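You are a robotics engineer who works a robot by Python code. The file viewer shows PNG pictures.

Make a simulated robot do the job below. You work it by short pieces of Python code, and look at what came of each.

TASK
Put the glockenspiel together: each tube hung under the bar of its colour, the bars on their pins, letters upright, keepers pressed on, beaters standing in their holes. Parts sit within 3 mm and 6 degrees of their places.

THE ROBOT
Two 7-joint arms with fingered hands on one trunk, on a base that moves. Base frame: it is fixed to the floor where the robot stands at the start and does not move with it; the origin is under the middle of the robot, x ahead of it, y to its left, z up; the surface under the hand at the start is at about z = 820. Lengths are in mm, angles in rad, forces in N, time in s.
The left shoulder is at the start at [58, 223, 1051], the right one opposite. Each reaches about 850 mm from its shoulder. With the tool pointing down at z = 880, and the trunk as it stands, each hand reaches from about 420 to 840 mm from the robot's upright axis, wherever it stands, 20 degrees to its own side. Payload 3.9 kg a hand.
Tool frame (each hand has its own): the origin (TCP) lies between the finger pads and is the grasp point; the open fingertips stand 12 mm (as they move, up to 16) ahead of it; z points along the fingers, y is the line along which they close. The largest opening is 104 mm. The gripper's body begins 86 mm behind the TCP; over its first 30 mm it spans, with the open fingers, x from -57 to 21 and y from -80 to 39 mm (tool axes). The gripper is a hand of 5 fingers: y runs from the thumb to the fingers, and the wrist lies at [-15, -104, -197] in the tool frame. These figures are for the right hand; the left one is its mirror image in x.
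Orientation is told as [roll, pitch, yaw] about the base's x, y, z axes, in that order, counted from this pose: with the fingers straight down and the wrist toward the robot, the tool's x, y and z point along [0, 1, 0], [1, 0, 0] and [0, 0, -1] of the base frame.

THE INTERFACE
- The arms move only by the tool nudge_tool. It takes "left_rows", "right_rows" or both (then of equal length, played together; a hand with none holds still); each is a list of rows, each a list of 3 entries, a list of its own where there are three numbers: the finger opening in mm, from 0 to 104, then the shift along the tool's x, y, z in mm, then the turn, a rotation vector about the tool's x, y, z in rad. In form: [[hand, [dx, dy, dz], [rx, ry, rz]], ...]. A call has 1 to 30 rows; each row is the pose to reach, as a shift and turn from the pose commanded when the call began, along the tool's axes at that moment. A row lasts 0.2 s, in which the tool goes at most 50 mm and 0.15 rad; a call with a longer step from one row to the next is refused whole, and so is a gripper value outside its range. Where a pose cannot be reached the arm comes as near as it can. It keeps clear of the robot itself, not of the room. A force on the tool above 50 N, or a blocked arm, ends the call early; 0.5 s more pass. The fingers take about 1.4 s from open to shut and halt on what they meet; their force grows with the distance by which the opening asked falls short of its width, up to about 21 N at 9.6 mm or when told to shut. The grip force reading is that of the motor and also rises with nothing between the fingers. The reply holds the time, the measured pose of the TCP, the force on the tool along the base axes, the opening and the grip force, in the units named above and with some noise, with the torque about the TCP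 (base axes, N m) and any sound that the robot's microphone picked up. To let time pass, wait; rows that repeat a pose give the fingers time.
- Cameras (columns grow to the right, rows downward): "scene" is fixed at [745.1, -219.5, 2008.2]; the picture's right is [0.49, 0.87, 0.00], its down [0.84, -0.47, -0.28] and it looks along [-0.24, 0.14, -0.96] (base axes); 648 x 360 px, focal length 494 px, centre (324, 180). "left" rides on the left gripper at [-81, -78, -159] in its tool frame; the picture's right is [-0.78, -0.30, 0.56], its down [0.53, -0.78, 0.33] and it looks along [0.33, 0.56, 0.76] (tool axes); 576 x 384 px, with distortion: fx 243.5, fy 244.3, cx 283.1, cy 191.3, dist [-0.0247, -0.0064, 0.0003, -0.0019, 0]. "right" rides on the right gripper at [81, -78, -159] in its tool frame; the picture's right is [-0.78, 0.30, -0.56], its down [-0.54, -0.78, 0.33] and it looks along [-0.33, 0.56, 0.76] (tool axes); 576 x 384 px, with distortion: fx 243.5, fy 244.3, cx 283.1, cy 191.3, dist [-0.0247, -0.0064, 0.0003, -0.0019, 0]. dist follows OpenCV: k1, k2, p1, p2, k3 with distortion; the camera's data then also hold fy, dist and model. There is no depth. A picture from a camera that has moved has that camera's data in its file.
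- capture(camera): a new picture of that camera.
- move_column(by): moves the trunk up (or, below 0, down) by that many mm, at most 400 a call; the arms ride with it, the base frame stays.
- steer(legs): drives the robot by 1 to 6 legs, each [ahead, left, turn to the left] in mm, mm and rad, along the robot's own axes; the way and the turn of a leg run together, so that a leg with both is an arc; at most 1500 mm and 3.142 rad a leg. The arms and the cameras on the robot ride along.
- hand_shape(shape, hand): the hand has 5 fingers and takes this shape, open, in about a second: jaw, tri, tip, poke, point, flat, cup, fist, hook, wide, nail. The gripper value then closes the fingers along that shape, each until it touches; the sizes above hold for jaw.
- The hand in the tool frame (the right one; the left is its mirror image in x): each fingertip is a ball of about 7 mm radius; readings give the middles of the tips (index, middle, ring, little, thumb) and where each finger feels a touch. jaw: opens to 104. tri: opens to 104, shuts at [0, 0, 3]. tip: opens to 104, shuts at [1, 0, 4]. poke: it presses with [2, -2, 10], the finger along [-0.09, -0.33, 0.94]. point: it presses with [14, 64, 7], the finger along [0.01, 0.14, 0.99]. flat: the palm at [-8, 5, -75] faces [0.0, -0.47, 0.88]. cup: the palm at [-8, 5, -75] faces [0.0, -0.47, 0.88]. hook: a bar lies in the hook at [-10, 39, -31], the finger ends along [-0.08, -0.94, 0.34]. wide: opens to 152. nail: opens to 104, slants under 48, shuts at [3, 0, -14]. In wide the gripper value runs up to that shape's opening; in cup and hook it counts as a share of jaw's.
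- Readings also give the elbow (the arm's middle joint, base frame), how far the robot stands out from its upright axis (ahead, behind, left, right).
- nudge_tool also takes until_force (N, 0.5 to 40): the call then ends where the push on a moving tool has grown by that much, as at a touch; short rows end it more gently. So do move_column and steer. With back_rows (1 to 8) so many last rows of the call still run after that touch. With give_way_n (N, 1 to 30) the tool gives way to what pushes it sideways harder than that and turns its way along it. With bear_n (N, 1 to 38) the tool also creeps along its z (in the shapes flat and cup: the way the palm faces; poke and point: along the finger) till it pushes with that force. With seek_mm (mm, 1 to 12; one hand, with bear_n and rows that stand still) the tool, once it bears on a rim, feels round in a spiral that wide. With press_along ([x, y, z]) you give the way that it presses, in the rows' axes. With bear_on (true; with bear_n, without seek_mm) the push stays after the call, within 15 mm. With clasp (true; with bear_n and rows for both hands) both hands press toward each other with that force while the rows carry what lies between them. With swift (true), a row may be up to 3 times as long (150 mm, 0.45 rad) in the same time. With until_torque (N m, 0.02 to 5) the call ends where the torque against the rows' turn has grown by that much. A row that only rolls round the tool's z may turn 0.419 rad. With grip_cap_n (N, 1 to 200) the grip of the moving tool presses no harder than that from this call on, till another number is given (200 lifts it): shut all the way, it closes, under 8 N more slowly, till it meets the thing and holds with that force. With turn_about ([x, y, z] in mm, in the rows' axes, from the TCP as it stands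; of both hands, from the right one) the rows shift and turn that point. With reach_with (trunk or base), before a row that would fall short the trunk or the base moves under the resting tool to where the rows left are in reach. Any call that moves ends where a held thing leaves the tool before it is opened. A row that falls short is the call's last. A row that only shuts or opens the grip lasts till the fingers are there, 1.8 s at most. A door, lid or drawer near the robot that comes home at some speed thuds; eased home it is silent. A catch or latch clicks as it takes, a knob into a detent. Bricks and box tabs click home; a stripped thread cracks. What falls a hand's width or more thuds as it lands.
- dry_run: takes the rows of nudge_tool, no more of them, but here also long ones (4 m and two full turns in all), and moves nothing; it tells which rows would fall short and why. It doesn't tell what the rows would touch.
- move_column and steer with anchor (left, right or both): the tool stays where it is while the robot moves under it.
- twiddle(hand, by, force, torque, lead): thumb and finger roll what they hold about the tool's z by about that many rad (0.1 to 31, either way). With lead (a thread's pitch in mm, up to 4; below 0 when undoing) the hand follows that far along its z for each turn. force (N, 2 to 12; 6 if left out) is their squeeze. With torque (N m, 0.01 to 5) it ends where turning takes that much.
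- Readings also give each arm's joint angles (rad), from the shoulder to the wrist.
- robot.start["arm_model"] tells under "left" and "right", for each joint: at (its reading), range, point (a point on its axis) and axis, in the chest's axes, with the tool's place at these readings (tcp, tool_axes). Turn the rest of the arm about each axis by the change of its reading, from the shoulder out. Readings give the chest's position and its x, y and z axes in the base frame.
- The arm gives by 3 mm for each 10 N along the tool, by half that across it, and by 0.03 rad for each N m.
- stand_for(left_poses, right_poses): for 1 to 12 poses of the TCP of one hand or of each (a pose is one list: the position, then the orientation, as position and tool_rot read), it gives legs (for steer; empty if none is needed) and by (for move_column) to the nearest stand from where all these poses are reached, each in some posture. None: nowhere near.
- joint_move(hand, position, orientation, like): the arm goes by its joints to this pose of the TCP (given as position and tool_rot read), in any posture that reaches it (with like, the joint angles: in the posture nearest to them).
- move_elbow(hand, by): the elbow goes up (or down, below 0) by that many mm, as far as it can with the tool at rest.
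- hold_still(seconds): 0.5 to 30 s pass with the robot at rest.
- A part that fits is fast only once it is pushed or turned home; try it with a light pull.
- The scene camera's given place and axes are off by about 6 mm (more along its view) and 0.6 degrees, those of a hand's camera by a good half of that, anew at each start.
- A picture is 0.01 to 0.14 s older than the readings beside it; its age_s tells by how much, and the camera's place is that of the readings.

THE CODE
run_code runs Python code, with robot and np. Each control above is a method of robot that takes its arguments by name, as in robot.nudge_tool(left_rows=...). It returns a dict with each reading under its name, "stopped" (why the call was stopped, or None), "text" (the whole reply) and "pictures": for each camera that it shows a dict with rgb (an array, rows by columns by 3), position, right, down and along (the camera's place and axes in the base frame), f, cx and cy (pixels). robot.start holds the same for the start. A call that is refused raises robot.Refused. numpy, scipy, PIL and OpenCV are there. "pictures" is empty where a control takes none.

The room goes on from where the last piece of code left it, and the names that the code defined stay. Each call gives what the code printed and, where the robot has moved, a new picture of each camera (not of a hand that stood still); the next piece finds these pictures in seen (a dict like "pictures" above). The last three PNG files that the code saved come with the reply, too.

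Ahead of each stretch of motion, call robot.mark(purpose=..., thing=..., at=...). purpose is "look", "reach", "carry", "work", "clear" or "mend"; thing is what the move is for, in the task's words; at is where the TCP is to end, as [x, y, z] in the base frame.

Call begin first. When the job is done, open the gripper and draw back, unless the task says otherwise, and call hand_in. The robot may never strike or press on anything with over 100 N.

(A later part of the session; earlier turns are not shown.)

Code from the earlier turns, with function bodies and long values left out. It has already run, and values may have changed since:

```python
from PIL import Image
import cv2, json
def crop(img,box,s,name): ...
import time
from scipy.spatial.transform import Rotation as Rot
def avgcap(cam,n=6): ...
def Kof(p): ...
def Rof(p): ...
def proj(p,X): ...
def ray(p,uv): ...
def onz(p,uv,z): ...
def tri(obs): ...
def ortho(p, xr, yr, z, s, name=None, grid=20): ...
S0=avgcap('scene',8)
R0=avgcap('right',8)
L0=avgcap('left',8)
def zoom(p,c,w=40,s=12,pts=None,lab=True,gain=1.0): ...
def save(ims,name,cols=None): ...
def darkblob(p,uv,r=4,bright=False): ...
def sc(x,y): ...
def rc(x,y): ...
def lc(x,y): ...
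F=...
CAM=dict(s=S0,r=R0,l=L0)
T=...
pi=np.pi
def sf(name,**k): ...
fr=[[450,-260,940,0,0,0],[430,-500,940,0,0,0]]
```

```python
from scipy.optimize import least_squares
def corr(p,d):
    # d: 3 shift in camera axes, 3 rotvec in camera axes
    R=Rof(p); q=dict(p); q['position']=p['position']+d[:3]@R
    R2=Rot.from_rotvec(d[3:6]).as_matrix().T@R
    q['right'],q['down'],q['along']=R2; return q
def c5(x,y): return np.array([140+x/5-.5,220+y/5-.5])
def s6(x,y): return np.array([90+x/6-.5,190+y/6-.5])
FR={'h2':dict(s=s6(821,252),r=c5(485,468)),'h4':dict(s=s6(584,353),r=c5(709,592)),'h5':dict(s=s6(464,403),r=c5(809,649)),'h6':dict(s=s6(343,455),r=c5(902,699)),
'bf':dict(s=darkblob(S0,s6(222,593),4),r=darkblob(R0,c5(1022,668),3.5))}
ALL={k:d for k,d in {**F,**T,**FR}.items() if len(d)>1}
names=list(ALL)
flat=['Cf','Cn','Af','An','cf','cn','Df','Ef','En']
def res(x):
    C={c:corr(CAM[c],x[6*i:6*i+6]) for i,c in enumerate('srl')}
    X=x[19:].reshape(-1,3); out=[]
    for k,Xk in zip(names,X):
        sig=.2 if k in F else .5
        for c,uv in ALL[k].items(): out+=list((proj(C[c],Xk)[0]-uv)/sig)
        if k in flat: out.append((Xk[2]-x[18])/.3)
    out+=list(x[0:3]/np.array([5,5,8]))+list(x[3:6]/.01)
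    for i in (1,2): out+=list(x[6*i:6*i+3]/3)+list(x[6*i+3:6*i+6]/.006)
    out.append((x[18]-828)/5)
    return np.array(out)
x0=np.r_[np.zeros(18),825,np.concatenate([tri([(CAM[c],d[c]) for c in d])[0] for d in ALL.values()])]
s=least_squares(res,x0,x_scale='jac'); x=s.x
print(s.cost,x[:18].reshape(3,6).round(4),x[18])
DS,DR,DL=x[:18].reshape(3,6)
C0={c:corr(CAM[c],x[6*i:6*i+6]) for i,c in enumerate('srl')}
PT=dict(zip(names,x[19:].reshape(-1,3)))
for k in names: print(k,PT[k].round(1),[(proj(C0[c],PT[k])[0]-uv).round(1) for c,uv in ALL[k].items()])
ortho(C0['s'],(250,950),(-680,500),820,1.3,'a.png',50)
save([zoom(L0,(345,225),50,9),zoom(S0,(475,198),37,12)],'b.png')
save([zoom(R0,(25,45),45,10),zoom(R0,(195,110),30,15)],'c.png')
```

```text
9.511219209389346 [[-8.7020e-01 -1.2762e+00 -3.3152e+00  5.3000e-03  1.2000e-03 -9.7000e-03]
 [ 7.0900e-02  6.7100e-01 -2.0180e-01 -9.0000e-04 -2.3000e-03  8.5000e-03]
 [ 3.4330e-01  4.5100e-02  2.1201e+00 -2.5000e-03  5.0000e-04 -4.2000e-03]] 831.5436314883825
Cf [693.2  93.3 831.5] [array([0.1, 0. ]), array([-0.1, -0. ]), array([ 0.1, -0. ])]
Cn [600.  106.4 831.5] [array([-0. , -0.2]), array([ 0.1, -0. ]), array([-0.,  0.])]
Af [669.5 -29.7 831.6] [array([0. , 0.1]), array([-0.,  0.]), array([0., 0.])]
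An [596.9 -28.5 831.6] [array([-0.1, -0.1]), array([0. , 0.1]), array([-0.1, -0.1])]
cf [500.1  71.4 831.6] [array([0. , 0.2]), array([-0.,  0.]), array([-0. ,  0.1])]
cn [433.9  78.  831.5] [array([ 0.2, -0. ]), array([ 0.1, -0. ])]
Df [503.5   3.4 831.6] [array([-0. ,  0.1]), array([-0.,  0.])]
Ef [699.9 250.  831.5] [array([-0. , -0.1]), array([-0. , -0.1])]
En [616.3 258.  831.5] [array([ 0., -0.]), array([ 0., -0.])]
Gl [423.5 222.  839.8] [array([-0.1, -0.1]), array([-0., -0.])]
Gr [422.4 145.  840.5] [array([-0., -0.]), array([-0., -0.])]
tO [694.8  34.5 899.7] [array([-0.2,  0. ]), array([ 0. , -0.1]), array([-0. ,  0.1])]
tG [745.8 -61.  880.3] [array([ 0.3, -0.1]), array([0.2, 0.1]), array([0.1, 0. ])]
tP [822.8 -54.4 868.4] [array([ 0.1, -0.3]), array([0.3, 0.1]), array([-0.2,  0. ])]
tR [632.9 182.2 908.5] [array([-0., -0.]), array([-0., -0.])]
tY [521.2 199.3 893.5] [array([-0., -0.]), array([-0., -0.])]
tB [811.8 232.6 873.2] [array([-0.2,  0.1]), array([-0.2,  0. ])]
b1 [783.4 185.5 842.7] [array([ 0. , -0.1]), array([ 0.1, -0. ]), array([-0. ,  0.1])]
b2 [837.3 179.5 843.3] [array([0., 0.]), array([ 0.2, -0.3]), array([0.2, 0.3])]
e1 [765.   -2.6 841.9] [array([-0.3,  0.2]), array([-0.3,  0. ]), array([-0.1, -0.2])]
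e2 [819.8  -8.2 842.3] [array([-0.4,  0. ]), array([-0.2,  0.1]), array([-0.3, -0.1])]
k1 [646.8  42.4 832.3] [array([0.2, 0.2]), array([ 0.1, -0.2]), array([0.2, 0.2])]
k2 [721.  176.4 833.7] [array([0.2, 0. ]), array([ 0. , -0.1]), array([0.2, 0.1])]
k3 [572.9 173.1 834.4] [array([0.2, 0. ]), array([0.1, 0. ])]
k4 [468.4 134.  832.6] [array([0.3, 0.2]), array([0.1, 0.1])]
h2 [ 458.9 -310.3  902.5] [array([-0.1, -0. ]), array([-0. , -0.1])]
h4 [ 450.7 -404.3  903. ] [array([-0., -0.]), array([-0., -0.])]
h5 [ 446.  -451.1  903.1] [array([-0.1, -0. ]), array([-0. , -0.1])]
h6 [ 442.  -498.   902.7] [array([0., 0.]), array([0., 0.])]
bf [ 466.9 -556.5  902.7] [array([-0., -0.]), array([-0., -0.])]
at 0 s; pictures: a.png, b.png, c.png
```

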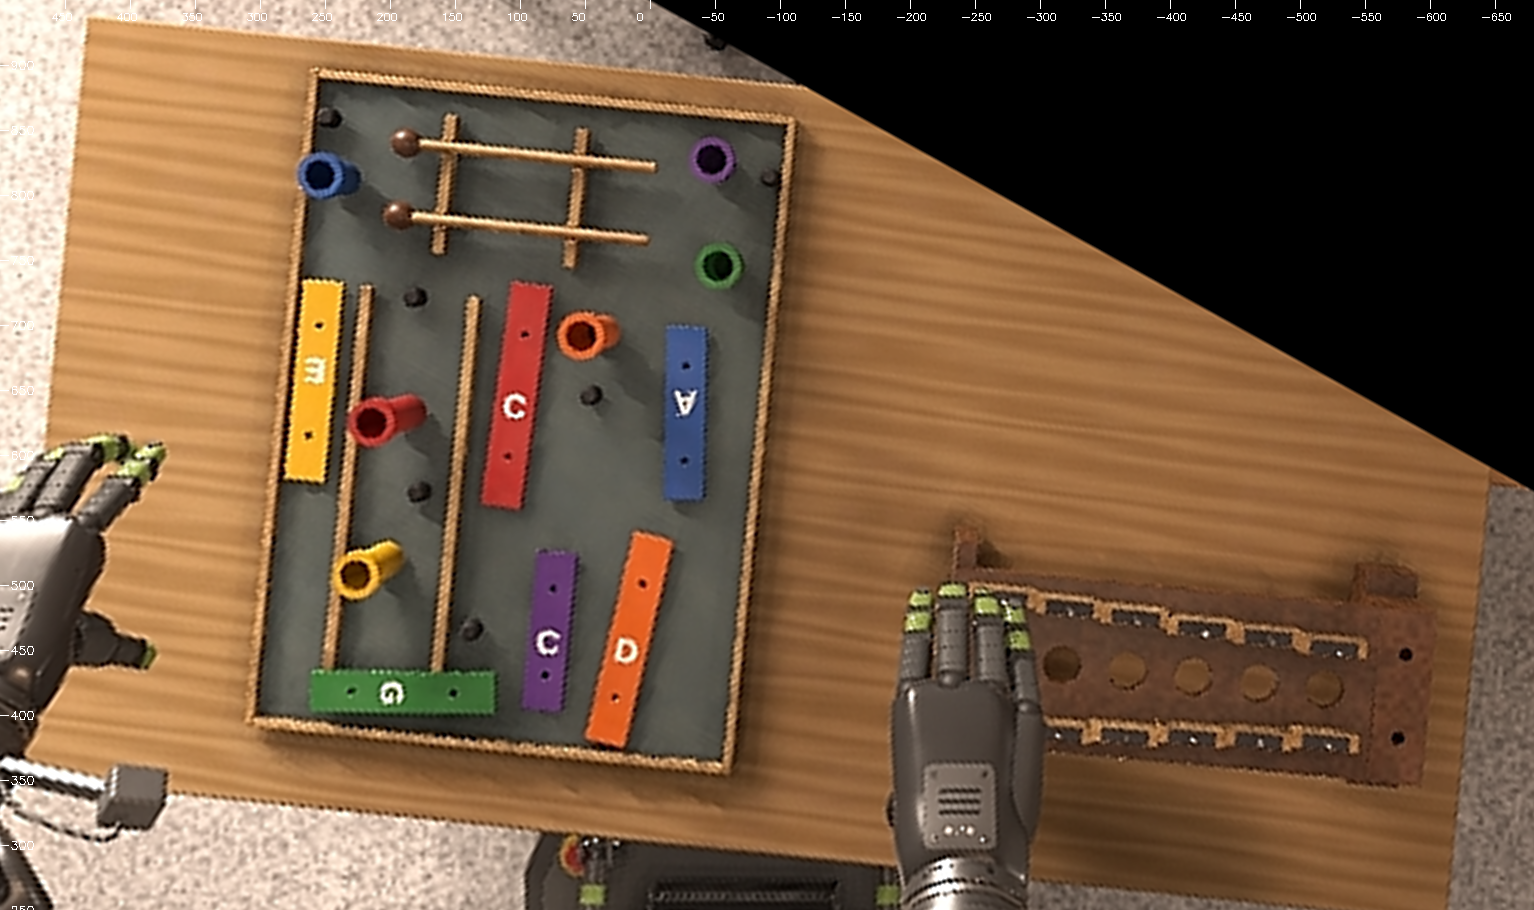

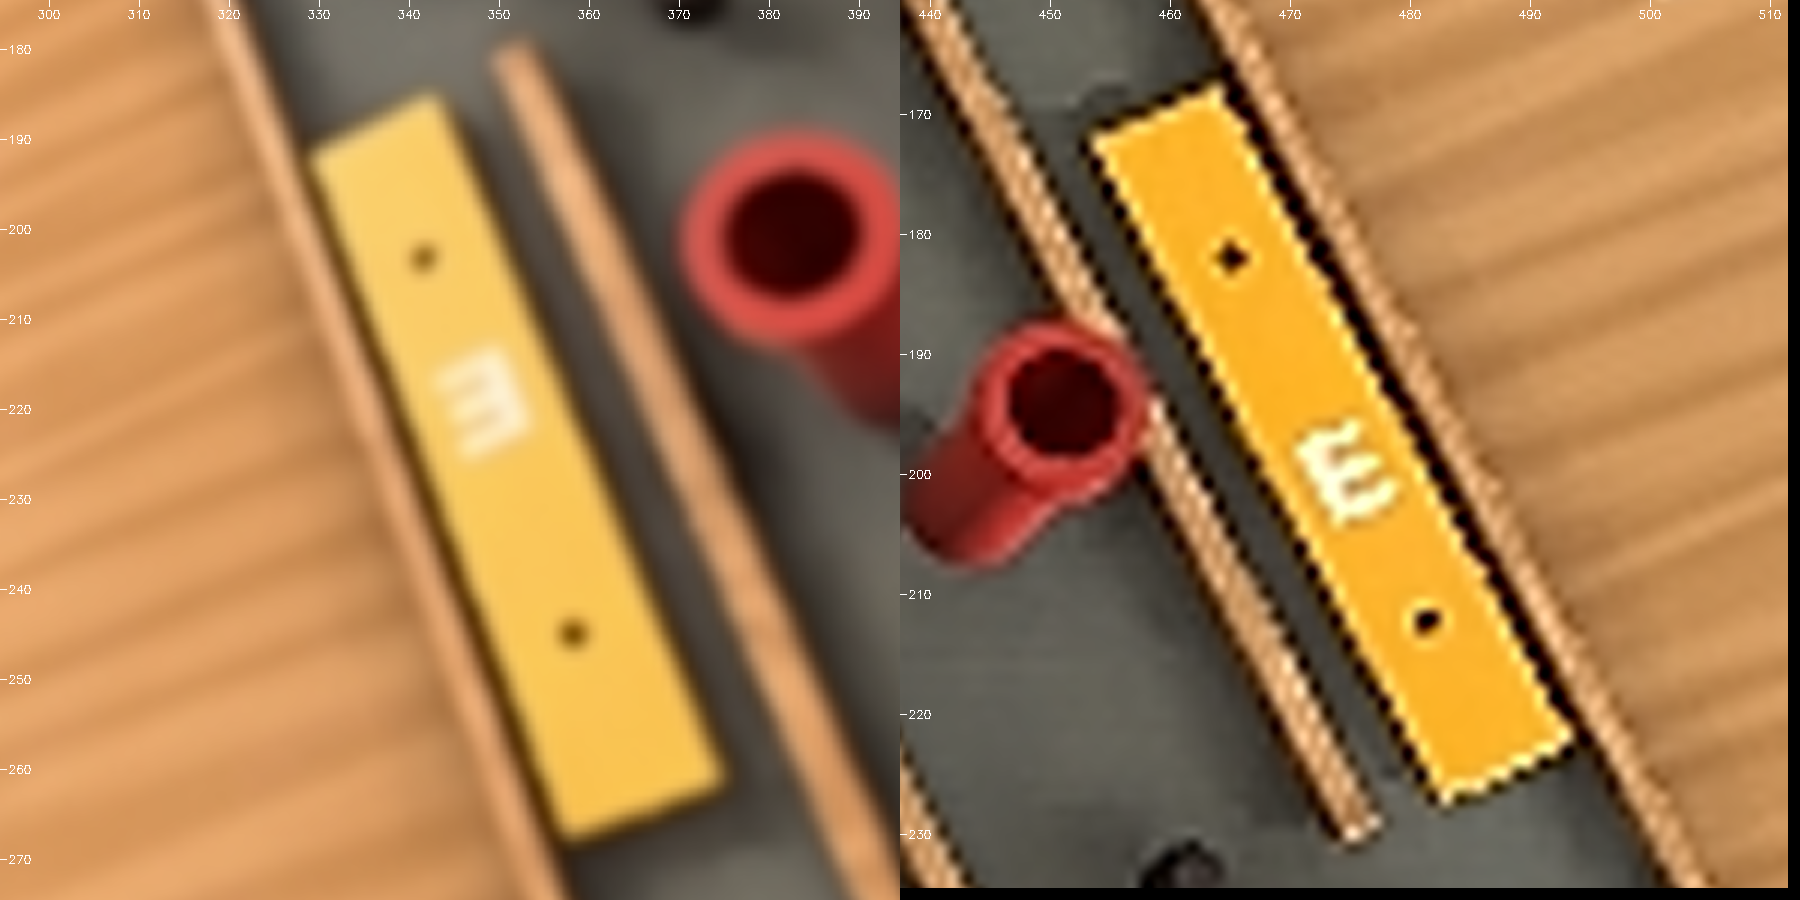

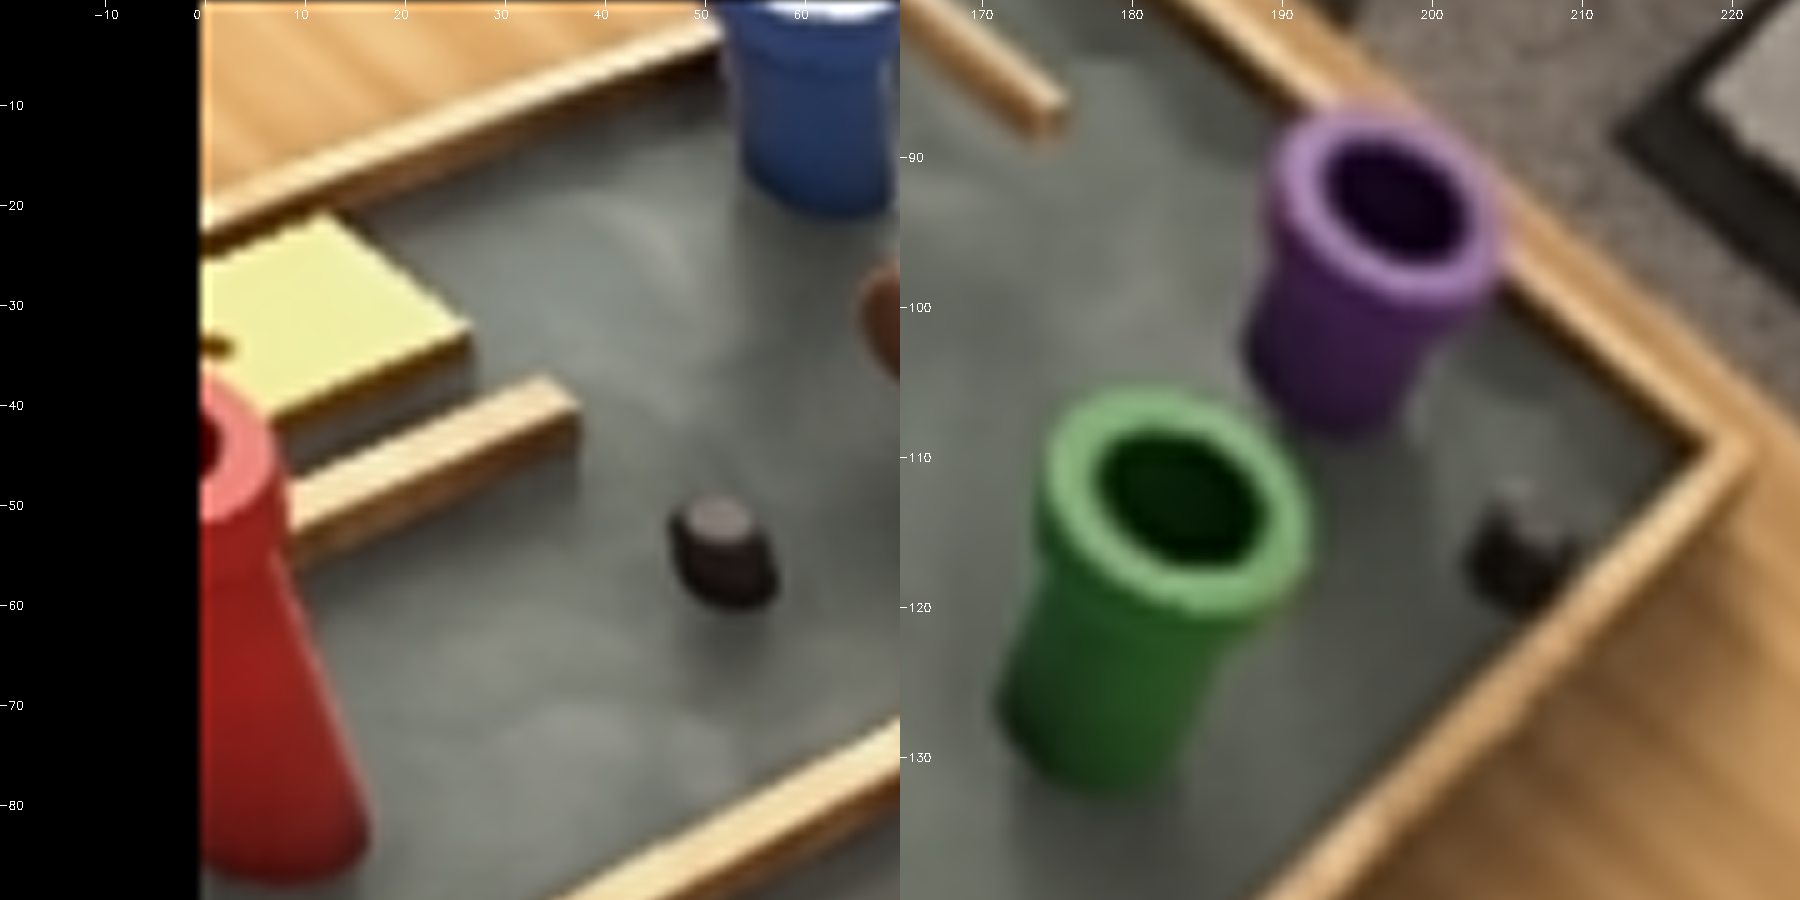

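```python
def sym(p,uvR,uvL):
    def f(x): return np.r_[proj(p,[x[0],-x[1],x[2]])[0]-uvR,proj(p,[x[0],x[1],x[2]])[0]-uvL]
    s=least_squares(f,[100,150,900]); return s.x.round(0),s.fun.round(1)
def s5(x,y): return np.array([180+x/5-.5,y/5-.5])
print(sym(C0['s'],s5(340,327),s5(520,235)))
print(sym(C0['s'],s5(245,378),s5(617,212)))
print(sym(C0['s'],s5(320,737),s5(708,540)))
print(sym(C0['s'],s5(392,710),s5(632,580)))
print(sym(C0['s'],s5(325,160),s5(600,25)))
save([zoom(S0,(265,70),75,8,gain=1.6)],'a.png')
AM=robot.start['arm_model']['right']
AX=np.array(AM['axis']);AX/=np.linalg.norm(AX,axis=1,keepdims=True);PO=np.array(AM['point']);Q0=np.array(AM['at']);RG=np.array(AM['range'])
TA=np.array(AM['tool_axes']).T; u,_,vt=np.linalg.svd(TA); TA=u@vt; TP=np.array(AM['tcp'])
def rodr(a,t):
    K=np.array([[0,-a[2],a[1]],[a[2],0,-a[0]],[-a[1],a[0],0]]); return np.eye(3)+np.sin(t)*K+(1-np.cos(t))*K@K
def fk(q,full=False):
    R=np.eye(3);t=np.zeros(3);pts=[];axs=[]
    for i in range(7):
        pts.append(R@PO[i]+t);axs.append(R@AX[i])
        Ri=rodr(AX[i],q[i]-Q0[i]); t=R@(PO[i]-Ri@PO[i])+t; R=R@Ri
    if full: return R@TP+t,R@TA,np.array(pts),np.array(axs)
    return R@TP+t,R@TA
RD=np.array([[0,1,0],[1,0,0],[0,0,-1.]]).T
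def Rrpy(o): return Rot.from_euler('xyz',o).as_matrix()@RD
def rpyR(R): return Rot.from_matrix(R@RD.T).as_euler('xyz')
for q4 in [0.035,.2,.4,.6,.8,1,1.5,2,2.5]:
    q=Q0.copy();q[3]=q4; _,_,pts,_=fk(q,True); print(q4,np.linalg.norm(pts[5]-pts[1]).round())
print(TA.T@(PO[5]-TP))
r=robot.dry_run(right_rows=[[104,[200,200,200],[0,0,0]],[104,[400,300,250],[0,0,0]]]); print(r)
```

```text
(array([ 11.,  59., 745.]), array([-0.2, -0.4,  0.2,  0.4]))
(array([ 10., 120., 730.]), array([ 0.5,  1.1, -0.5, -1.1]))
(array([ 40., 166., 275.]), array([-0., -0.,  0.,  0.]))
(array([ 28., 106., 234.]), array([-0.3, -0.6,  0.3,  0.7]))
(array([ 120.,   69., 1065.]), array([-0.2, -0.5,  0.2,  0.5]))
0.035 631.0
0.2 631.0
0.4 625.0
0.6 614.0
0.8 596.0
1 572.0
1.5 489.0
2 375.0
2.5 238.0
[ -15.05544459 -104.4426429  -197.28387651]
{'stopped': None, 'text': 'right hand would fall short: row 2 (row 2: the arm is stretched; short by 148.0 mm and 0.0 rad; no clear posture reaches the last pose from here; it does with the base 200.0 mm ahead and 0.0 to the left; with reach_with the robot looks for a place from which the rows are in reach)\nright fingertips at the last pose, as now bent (base frame): [[854.0, 189.0, 891.0], [855.0, 172.0, 890.0], [855.0, 155.0, 894.0], [853.0, 140.0, 913.0], [737.0, 183.0, 892.0]]', 'right hand would fall short': 'row 2 (row 2: the arm is stretched; short by 148.0 mm and 0.0 rad; no clear posture reaches the last pose from here; it does with the base 200.0 mm ahead and 0.0 to the left; with reach_with the robot looks for a place from which the rows are in reach)', 'right fingertips at the last pose, as now bent (base frame)': [[854.0, 189.0, 891.0], [855.0, 172.0, 890.0], [855.0, 155.0, 894.0], [853.0, 140.0, 913.0], [737.0, 183.0, 892.0]], 'pictures': {}}
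at 0 s; pictures: scene, a.png
```

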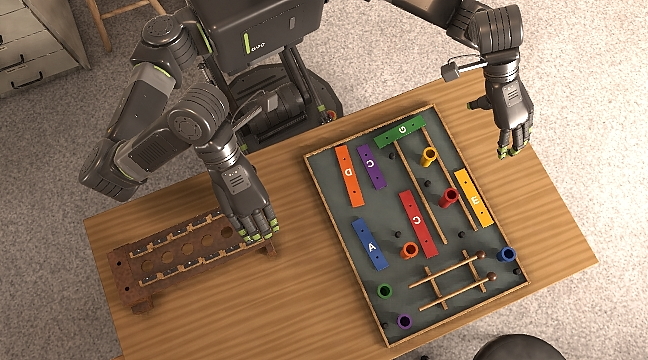

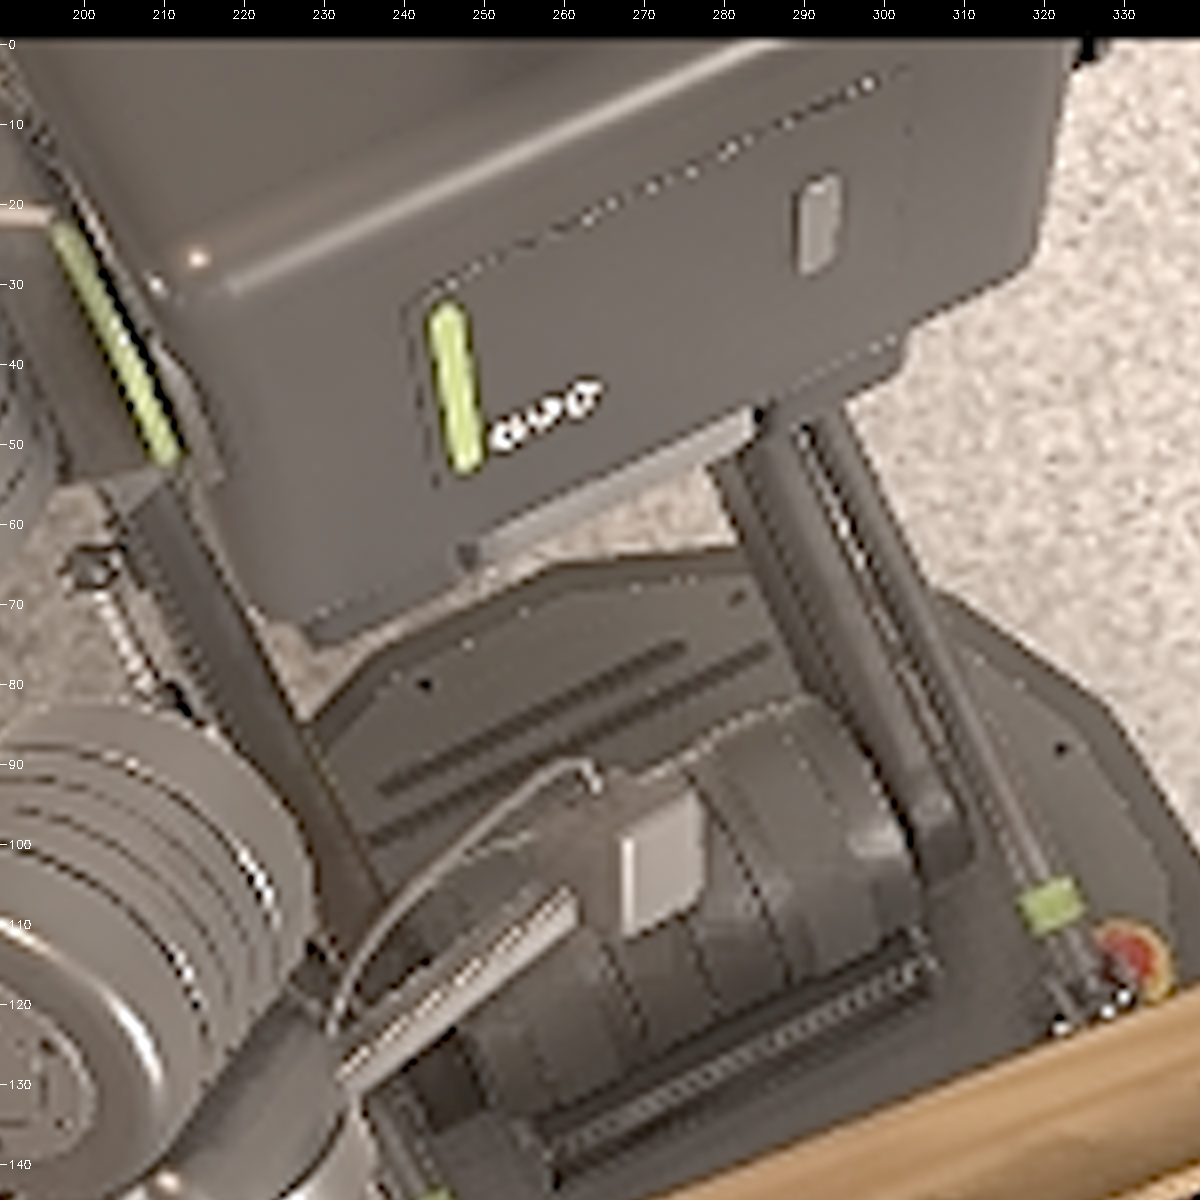

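```python
for xx in [780,820,860,900,950,1000]:
    sf('both%d'%xx,right_poses=[[xx,-223,900,0,0,0]],left_poses=[[xx,223,900,0,0,0]])
for yy in [100,200]:
  for xx in [850,900,950]:
    sf('both%d %d'%(xx,yy),right_poses=[[xx,-223+yy,900,0,0,0]],left_poses=[[xx,223+yy,900,0,0,0]])
save([zoom(R0,(370,330),60,8,gain=1.3),zoom(S0,(450,320),60,8,gain=1.3)],'a.png')
```

```text
both780 | legs: []
by: -100.0
both820 | legs: [[1200.0, -225.0, 0.0]]
by: 200.0
both860 | legs: [[1200.0, -225.0, 0.0]]
by: 200.0
both900 | legs: [[1200.0, -225.0, 0.0]]
by: 200.0
both950 | legs: [[1200.0, -225.0, 0.0]]
by: 200.0
both1000 | legs: [[1200.0, -300.0, 0.0], [0.0, 0.0, -0.262]]
by: 200.0
both850 100 | legs: [[1200.0, -225.0, 0.0]]
by: 200.0
both900 100 | legs: [[1200.0, -225.0, 0.0]]
by: 200.0
both950 100 | legs: [[1200.0, -225.0, 0.0]]
by: 200.0
both850 200 | legs: None
by: None
both900 200 | legs: None
by: None
both950 200 | legs: [[675.0, 750.0, 0.0], [0.0, 0.0, -0.524]]
by: -100.0
at 0 s; pictures: scene, a.png
```

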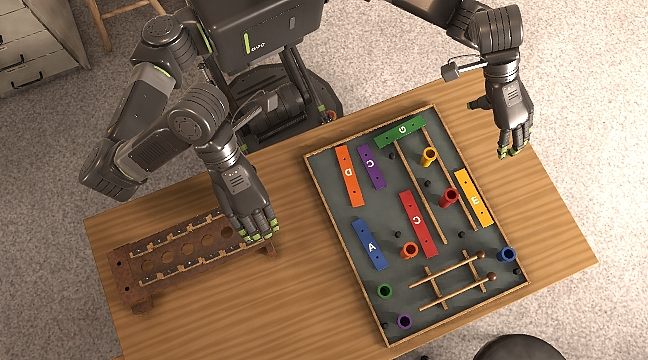

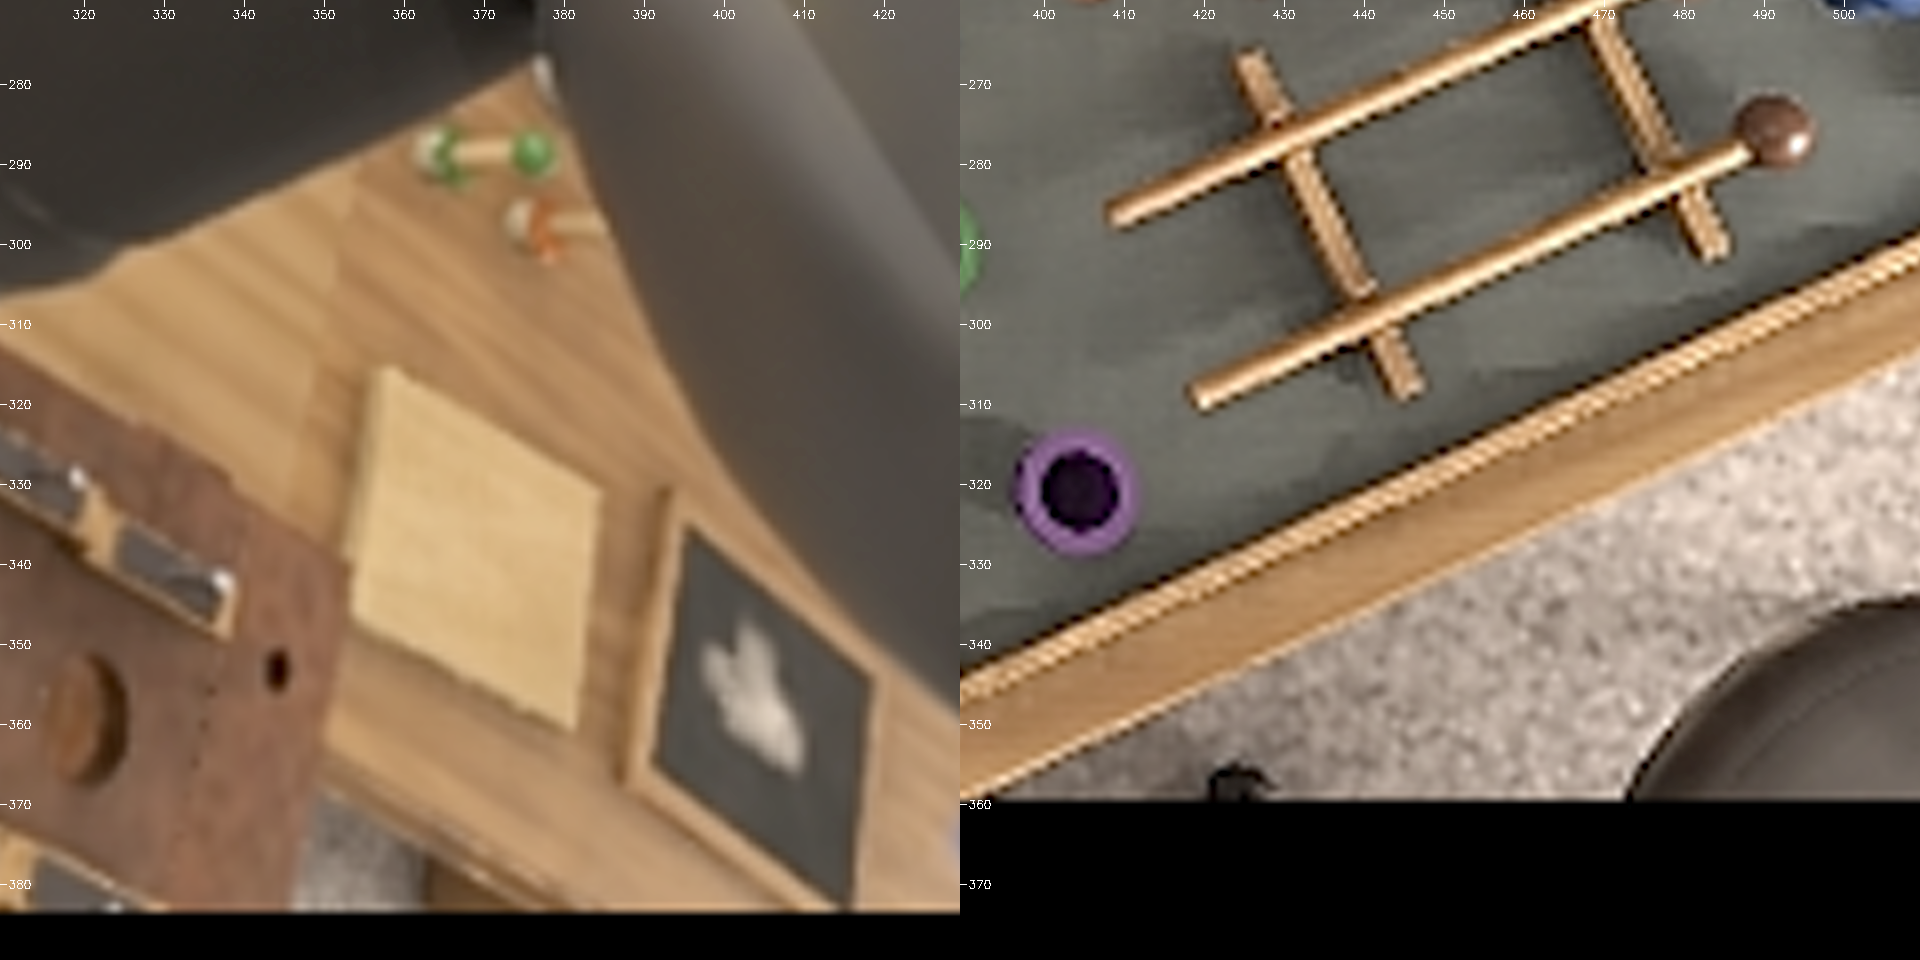

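```python
for n,uv in dict(chair=(108,50),chair2=(163,14),cab=(85,68),cab2=(40,84)).items(): print(n,onz(C0['s'],uv,0).round(0))
pts=np.array([(228,85),(235,77),(259,66),(306,68.5),(328,83),(337,97),(342,108)],float)
for z in (150,200,250): print(z,np.linalg.norm(onz(C0['s'],pts,z)[:,:2],axis=1).round(0))
CH0=np.array([21.6,0,1057.1]); CR0=np.array(robot.start['chest axes']).T
def Rz(a): return Rot.from_euler('z',a).as_matrix()
def ik(pc,Rc,q0,it=80,wc=0.3):
    q=np.array(q0,float); mid=RG.mean(1); half=(RG[:,1]-RG[:,0])/2
    for k in range(it):
        p,R,pts,axs=fk(q,True)
        e=np.r_[(pc-p)/300,Rot.from_matrix(Rc@R.T).as_rotvec()]
        J=np.r_[np.cross(axs,p-pts).T/300,axs.T]
        Ji=J.T@np.linalg.inv(J@J.T+1e-3*np.eye(6))
        u=(q-mid)/half; g=-wc*u**5
        dq=Ji@e+((np.eye(7)-Ji@J)@g if k<it-10 else 0)
        n=np.abs(dq).max()
        if n>.3: dq*=.3/n
        q=np.clip(q+dq,RG[:,0],RG[:,1])
    p,R=fk(q); return q,np.linalg.norm(pc-p),np.linalg.norm(Rot.from_matrix(Rc@R.T).as_rotvec())
def tochest(st,p,R):
    Rb=Rz(st[2]); c=np.array([st[0],st[1],0])+Rb@CH0; Rc=Rb@CR0
    return Rc.T@(np.array(p)-c),Rc.T@R
d=np.radians
TG={'tR':([633,182,904],[0,0,d(10)]),'tB':([812,233,869],[0,0,d(10)]),'tP':([823,-54,864],[0,0,0]),
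'h1':([463,-263,990],[0,0,d(-20)]),'h6':([442,-498,970],[0,0,d(-45)]),
'C-':([647,100,830],[0,0,d(-98)]),'C+':([647,100,830],[0,0,d(82)]),'D-':([461,11,830],[0,0,d(-105)]),'c-':([467,75,830],[0,0,d(-96)]),
'E+':([760,235,830],[0,0,d(80)]),'A+':([633,-29,830],[0,0,d(89)]),'G':([423,183,838],[0,0,0]),
'b1-':([463,-263,950],[0,0,d(-95)]),'b1+':([463,-263,950],[0,0,d(85)]),'b2+':([459,-310,950],[0,0,d(85)]),'b4+':([451,-404,950],[0,0,d(85)]),'b6-':([442,-498,950],[0,0,d(-95)]),'b6+':([442,-498,950],[0,0,d(85)]),
'k6':([858,243,832],[0,0,d(5)]),'k5':([812,-90,832],[0,0,d(-5)]),'bt':([832,120,842],[0,0,d(-5)])}
qn=np.array([1.2,0.7,-0.9,1.3,-1.8,1.4,-2.3])
for st in [(5,50,d(45)),(8,100,d(45)),(8,100,d(55)),(12,150,d(35)),(5,50,d(60))]:
    print(st)
    for k,(p,o) in TG.items():
        pc,Rc=tochest(st,p,Rrpy(o)); w=pc+Rc@np.array([-15,-104.4,-197.3])
        q,e,er=ik(pc,Rc,qn); mg=np.minimum(q-RG[:,0],RG[:,1]-q)
        print('  ',k,int(np.linalg.norm(w-PO[1])),q.round(2),'mg %.2f'%mg.min(),'FAIL' if e>2 or er>.02 else '')
```

```text
chair [[-796. -490.    0.]]
chair2 [[-850. -192.    0.]]
cab [[-760. -616.   -0.]]
cab2 [[-782. -822.    0.]]
150 [302. 311. 308. 299. 288. 274. 269.]
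200 [277. 284. 279. 273. 269. 260. 260.]
250 [253. 257. 250. 248. 251. 248. 251.]
(5, 50, np.float64(0.7853981633974483))
   tR 396 [ 1.95  1.11 -1.67  1.91 -2.09  1.52 -1.73] mg 0.49 
   tB 573 [ 1.84  0.77 -1.72  0.99 -1.98  1.12 -2.19] mg 0.81 
   tP 514 [ 1.53  1.44 -1.3   1.36 -2.05  1.15 -2.35] mg 0.65 
   h1 271 [ 1.89  2.57 -0.97  2.38 -1.68  1.73 -2.3 ] mg 0.00 
   h6 415 [ 2.1   2.57 -1.03  1.84 -2.12  1.77 -2.7 ] mg 0.00 FAIL
   C- 519 [ 2.01  0.81 -2.11  1.33 -1.44  1.92 -0.22] mg 0.08 
   C+ 448 [ 0.68  1.26 -0.33  1.67 -1.54  1.21 -3.  ] mg 0.00 FAIL
   D- 326 [ 2.03  1.19 -1.99  2.19 -1.28  1.96  0.48] mg 0.04 
   c- 358 [ 2.09  0.93 -2.08  2.06 -1.25  1.88  0.39] mg 0.13 
   E+ 586 [ 1.49  0.77 -1.01  0.76 -1.55  1.2  -3.  ] mg 0.00 FAIL
   A+ 447 [ 1.87  1.68 -1.74  1.6  -1.07  1.12 -3.  ] mg 0.00 FAIL
   G 261 [ 2.13  0.7  -2.05  2.42 -1.94  1.71 -0.67] mg 0.09 
   b1- 285 [ 0.95  2.51 -0.94  2.33 -1.49  1.71 -0.72] mg 0.05 
   b1+ 413 [ 2.7   2.17 -1.36  1.64 -1.15  2.01 -3.  ] mg 0.00 FAIL
   b2+ 446 [ 2.54  2.12 -1.23  1.36 -1.18  2.01 -3.  ] mg 0.00 FAIL
   b4+ 519 [ 1.72  1.88 -0.88  0.16 -1.34  2.01 -3.  ] mg 0.00 FAIL
   b6- 411 [ 1.25  2.57 -1.4   1.87 -1.81  1.46 -1.44] mg 0.00 FAIL
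   b6+ 597 [ 1.81  1.92 -0.54  0.05 -1.78  2.   -3.  ] mg 0.00 FAIL
   k6 621 [ 1.74  0.54 -1.71  0.49 -1.89  1.01 -2.35] mg 0.45 
   k5 503 [ 1.19  1.51 -1.05  1.42 -2.09  1.09 -2.24] mg 0.76 
   bt 553 [ 1.79  0.99 -1.7   1.14 -2.09  1.19 -2.  ] mg 0.77 
(8, 100, np.float64(0.7853981633974483))
   tR 368 [ 1.87  1.27 -1.56  2.02 -2.11  1.54 -1.79] mg 0.47 
   tB 549 [ 1.83  0.93 -1.69  1.16 -2.01  1.14 -2.19] mg 0.81 
   tP 514 [ 1.2   1.53 -0.97  1.37 -2.    1.1  -2.45] mg 0.56 
   h1 304 [ 2.04  2.57 -0.99  2.27 -1.75  1.81 -2.52] mg 0.00 FAIL
   h6 459 [ 2.03  2.57 -1.03  1.64 -2.08  1.64 -2.82] mg 0.00 FAIL
   C- 492 [ 2.04  0.97 -2.1   1.48 -1.51  1.95 -0.22] mg 0.06 
   C+ 441 [ 0.45  1.51 -0.29  1.68 -1.28  1.03 -3.  ] mg 0.00 FAIL
   D- 298 [ 1.96  1.38 -1.91  2.29 -1.36  2.01  0.43] mg 0.00 FAIL
   c- 323 [ 2.07  1.11 -2.05  2.19 -1.32  1.95  0.38] mg 0.06 
   E+ 569 [ 1.4   0.91 -0.92  0.93 -1.55  1.24 -3.  ] mg 0.00 FAIL
   A+ 455 [ 2.48  1.82 -2.17  1.57 -1.2   1.34 -3.  ] mg 0.00 FAIL
   G 216 [ 2.11  0.87 -2.05  2.51 -2.    1.77 -0.68] mg 0.00 FAIL
   b1- 302 [ 1.08  2.57 -1.09  2.27 -1.6   1.7  -0.89] mg 0.00 
   b1+ 449 [ 2.53  2.12 -1.23  1.34 -1.18  2.01 -3.  ] mg 0.00 FAIL
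   b2+ 484 [ 2.25  2.04 -1.09  0.93 -1.25  2.01 -3.  ] mg 0.00 FAIL
   b4+ 560 [ 2.1   1.95 -0.72  0.3  -1.8   2.01 -3.  ] mg 0.00 FAIL
   b6- 451 [ 0.47  2.57 -1.79  1.68 -1.1   0.63 -1.68] mg 0.00 FAIL
   b6+ 641 [ 1.79  1.95 -0.5   0.03 -1.85  1.98 -3.  ] mg 0.00 FAIL
   k6 596 [ 1.76  0.76 -1.72  0.79 -1.95  1.03 -2.26] mg 0.74 
   k5 506 [ 0.59  1.65 -0.59  1.41 -1.94  0.94 -2.29] mg 0.71 
   bt 535 [ 1.76  1.13 -1.64  1.24 -2.12  1.19 -2.03] mg 0.75 
(8, 100, np.float64(0.9599310885968813))
   tR 338 [ 1.23  1.56 -0.88  2.14 -2.11  1.58 -1.82] mg 0.37 
   tB 519 [ 1.77  1.24 -1.56  1.33 -2.09  1.21 -2.18] mg 0.77 
   tP 502 [ 0.57  1.98 -0.9   1.43 -1.57  0.66 -2.38] mg 0.59 
   h1 324 [ 2.25  2.57 -0.83  2.2  -1.88  2.01 -2.73] mg 0.00 FAIL
   h6 487 [ 2.17  2.57 -0.77  1.51 -2.32  1.8  -3.  ] mg 0.00 FAIL
   C- 461 [ 2.05  1.3  -2.04  1.63 -1.61  2.01 -0.18] mg 0.00 FAIL
   C+ 424 [ 2.37  1.9  -2.06  1.76 -1.38  1.17 -3.  ] mg 0.00 FAIL
   D- 268 [ 0.09  2.17 -0.38  2.39 -1.23  1.45  0.24] mg 0.12 
   c- 288 [ 1.86  1.44 -1.79  2.32 -1.37  2.01  0.43] mg 0.00 FAIL
   E+ 544 [ 1.08  1.18 -0.61  1.12 -1.54  1.24 -3.  ] mg 0.00 FAIL
   A+ 449 [ 2.65  2.15 -1.94  1.6  -1.46  1.67 -3.  ] mg 0.00 FAIL
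   G 176 [ 2.04  1.17 -1.99  2.51 -2.05  1.92 -0.69] mg 0.00 FAIL
   b1- 308 [ 1.51  2.57 -1.22  2.27 -1.8   1.99 -1.06] mg 0.00 FAIL
   b1+ 468 [ 2.19  2.22 -0.93  1.01 -1.21  2.01 -3.  ] mg 0.00 FAIL
   b2+ 506 [ 1.75  2.07 -0.89  0.17 -1.33  2.01 -3.  ] mg 0.00 FAIL
   b4+ 586 [ 1.78  2.16 -0.78  0.18 -1.48  2.01 -3.  ] mg 0.00 FAIL
   b6- 473 [ 0.43  2.57 -2.18  1.57 -0.59  0.46 -2.11] mg 0.00 FAIL
   b6+ 669 [ 1.62  2.15 -0.78  0.03 -1.51  2.01 -3.  ] mg 0.00 FAIL
   k6 567 [ 1.74  1.1  -1.65  1.04 -2.05  1.08 -2.18] mg 0.82 
   k5 496 [ 0.51  2.02 -1.03  1.46 -1.58  0.52 -2.24] mg 0.55 
   bt 511 [ 1.5   1.43 -1.33  1.38 -2.17  1.24 -2.05] mg 0.69 
(12, 150, np.float64(0.6108652381980153))
   tR 378 [ 1.91  1.14 -1.61  1.98 -2.08  1.46 -1.85] mg 0.53 
   tB 560 [ 1.84  0.76 -1.71  1.08 -1.96  1.09 -2.26] mg 0.74 
   tP 535 [ 1.68  1.34 -1.47  1.24 -1.95  1.06 -2.54] mg 0.46 
   h1 326 [ 1.81  2.49 -1.06  2.18 -1.68  1.53 -2.53] mg 0.07 
   h6 481 [ 1.63  2.54 -1.24  1.53 -1.75  1.24 -2.72] mg 0.03 
   C- 502 [ 2.03  0.81 -2.11  1.43 -1.5   1.9  -0.3 ] mg 0.11 
   C+ 460 [ 0.76  1.15 -0.31  1.59 -1.54  1.36 -3.  ] mg 0.00 FAIL
   D- 308 [ 2.06  1.25 -2.02  2.25 -1.4   2.01  0.31] mg 0.00 
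   c- 329 [ 2.11  0.99 -2.1   2.17 -1.35  1.9   0.27] mg 0.10 
   E+ 583 [ 1.49  0.7  -0.97  0.76 -1.55  1.28 -3.  ] mg 0.00 FAIL
   A+ 478 [ 0.41  1.11  0.26  1.45 -1.53  1.69 -3.  ] mg 0.00 FAIL
   G 212 [ 2.09  0.82 -2.02  2.51 -2.06  1.73 -0.78] mg 0.00 FAIL
   b1- 327 [ 0.9   2.44 -0.96  2.18 -1.6   1.6  -0.94] mg 0.12 
   b1+ 473 [ 2.63  1.98 -1.5   1.25 -1.23  2.01 -3.  ] mg 0.00 FAIL
   b2+ 509 [ 2.29  1.82 -1.3   0.73 -1.29  2.01 -3.  ] mg 0.00 FAIL
   b4+ 584 [ 1.71  1.75 -0.79  0.1  -1.37  2.01 -3.  ] mg 0.00 FAIL
   b6- 475 [ 0.99  2.48 -1.4   1.57 -1.65  1.19 -1.6 ] mg 0.08 
   b6+ 664 [ 2.11  1.82 -0.21  0.2  -2.24  2.01 -3.  ] mg 0.00 FAIL
   k6 608 [ 1.75  0.56 -1.72  0.67 -1.89  0.99 -2.37] mg 0.63 
   k5 528 [ 1.5   1.41 -1.36  1.29 -2.    1.02 -2.45] mg 0.55 
   bt 550 [ 1.78  0.95 -1.69  1.15 -2.06  1.13 -2.1 ] mg 0.81 
(5, 50, np.float64(1.0471975511965976))
   tR 348 [ 1.33  1.54 -0.98  2.1  -2.13  1.62 -1.77] mg 0.39 
   tB 528 [ 1.77  1.25 -1.57  1.29 -2.1   1.22 -2.15] mg 0.76 
   tP 494 [ 0.57  2.03 -0.96  1.47 -1.59  0.65 -2.26] mg 0.54 
   h1 298 [ 2.22  2.57 -0.78  2.3  -1.81  2.01 -2.6 ] mg 0.00 FAIL
   h6 458 [ 2.27  2.57 -0.67  1.65 -2.44  1.95 -3.  ] mg 0.00 FAIL
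   C- 472 [ 2.05  1.3  -2.04  1.58 -1.57  2.01 -0.14] mg 0.00 FAIL
   C+ 420 [ 2.29  1.92 -2.    1.78 -1.41  1.13 -3.  ] mg 0.00 FAIL
   D- 277 [ 0.04  2.16 -0.33  2.36 -1.17  1.46  0.3 ] mg 0.15 
   c- 304 [ 1.89  1.42 -1.83  2.26 -1.33  2.01  0.49] mg 0.00 FAIL
   E+ 548 [ 1.07  1.21 -0.62  1.1  -1.54  1.21 -3.  ] mg 0.00 FAIL
   A+ 437 [ 2.59  2.19 -1.89  1.67 -1.48  1.63 -3.  ] mg 0.00 FAIL
   G 201 [ 2.08  1.1  -2.03  2.51 -1.99  1.9  -0.63] mg 0.00 FAIL
   b1- 289 [ 1.53  2.57 -1.2   2.34 -1.73  2.01 -0.94] mg 0.00 FAIL
   b1+ 441 [ 2.3   2.31 -0.88  1.27 -1.14  2.01 -3.  ] mg 0.00 FAIL
   b2+ 478 [ 2.04  2.29 -0.86  0.82 -1.25  2.01 -3.  ] mg 0.00 FAIL
   b4+ 557 [ 1.8   2.24 -0.8   0.18 -1.45  2.01 -3.  ] mg 0.00 FAIL
   b6- 445 [ 0.35  2.57 -2.26  1.7  -0.44  0.38 -2.18] mg 0.00 FAIL
   b6+ 639 [ 1.81  2.34 -0.8   0.33 -1.47  2.01 -2.95] mg 0.00 FAIL
   k6 576 [ 1.74  1.1  -1.66  0.97 -2.05  1.09 -2.16] mg 0.82 
   k5 487 [ 0.49  2.07 -1.08  1.51 -1.62  0.5  -2.1 ] mg 0.50 
   bt 514 [ 1.47  1.45 -1.3   1.36 -2.18  1.26 -2.  ] mg 0.68
at 0 s; pictures: none, as the robot has not moved
```

```python
def sfq(x,z):
    r=robot.stand_for(right_poses=[[x,-223,z,0,0,0]],left_poses=[[x,223,z,0,0,0]]); return r['legs'],r['by']
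t0=time.time()
for z in (650,830,1000):
    out=[]
    for xx in range(730,850,10):
        l,b=sfq(xx,z); out.append((xx,b if l==[] else 'x'))
        if l!=[]: break
    print(z,out,time.time()-t0)
```

```text
650 [(730, -100.0), (740, -100.0), (750, -100.0), (760, -100.0), (770, -100.0), (780, -100.0), (790, -100.0), (800, -100.0), (810, 'x')] 5.434795618057251
830 [(730, -100.0), (740, -100.0), (750, -100.0), (760, -100.0), (770, -100.0), (780, -100.0), (790, -100.0), (800, -100.0), (810, 'x')] 11.622182607650757
1000 [(730, -100.0), (740, -100.0), (750, 'x')] 13.056450128555298
at 0 s; pictures: scene
```

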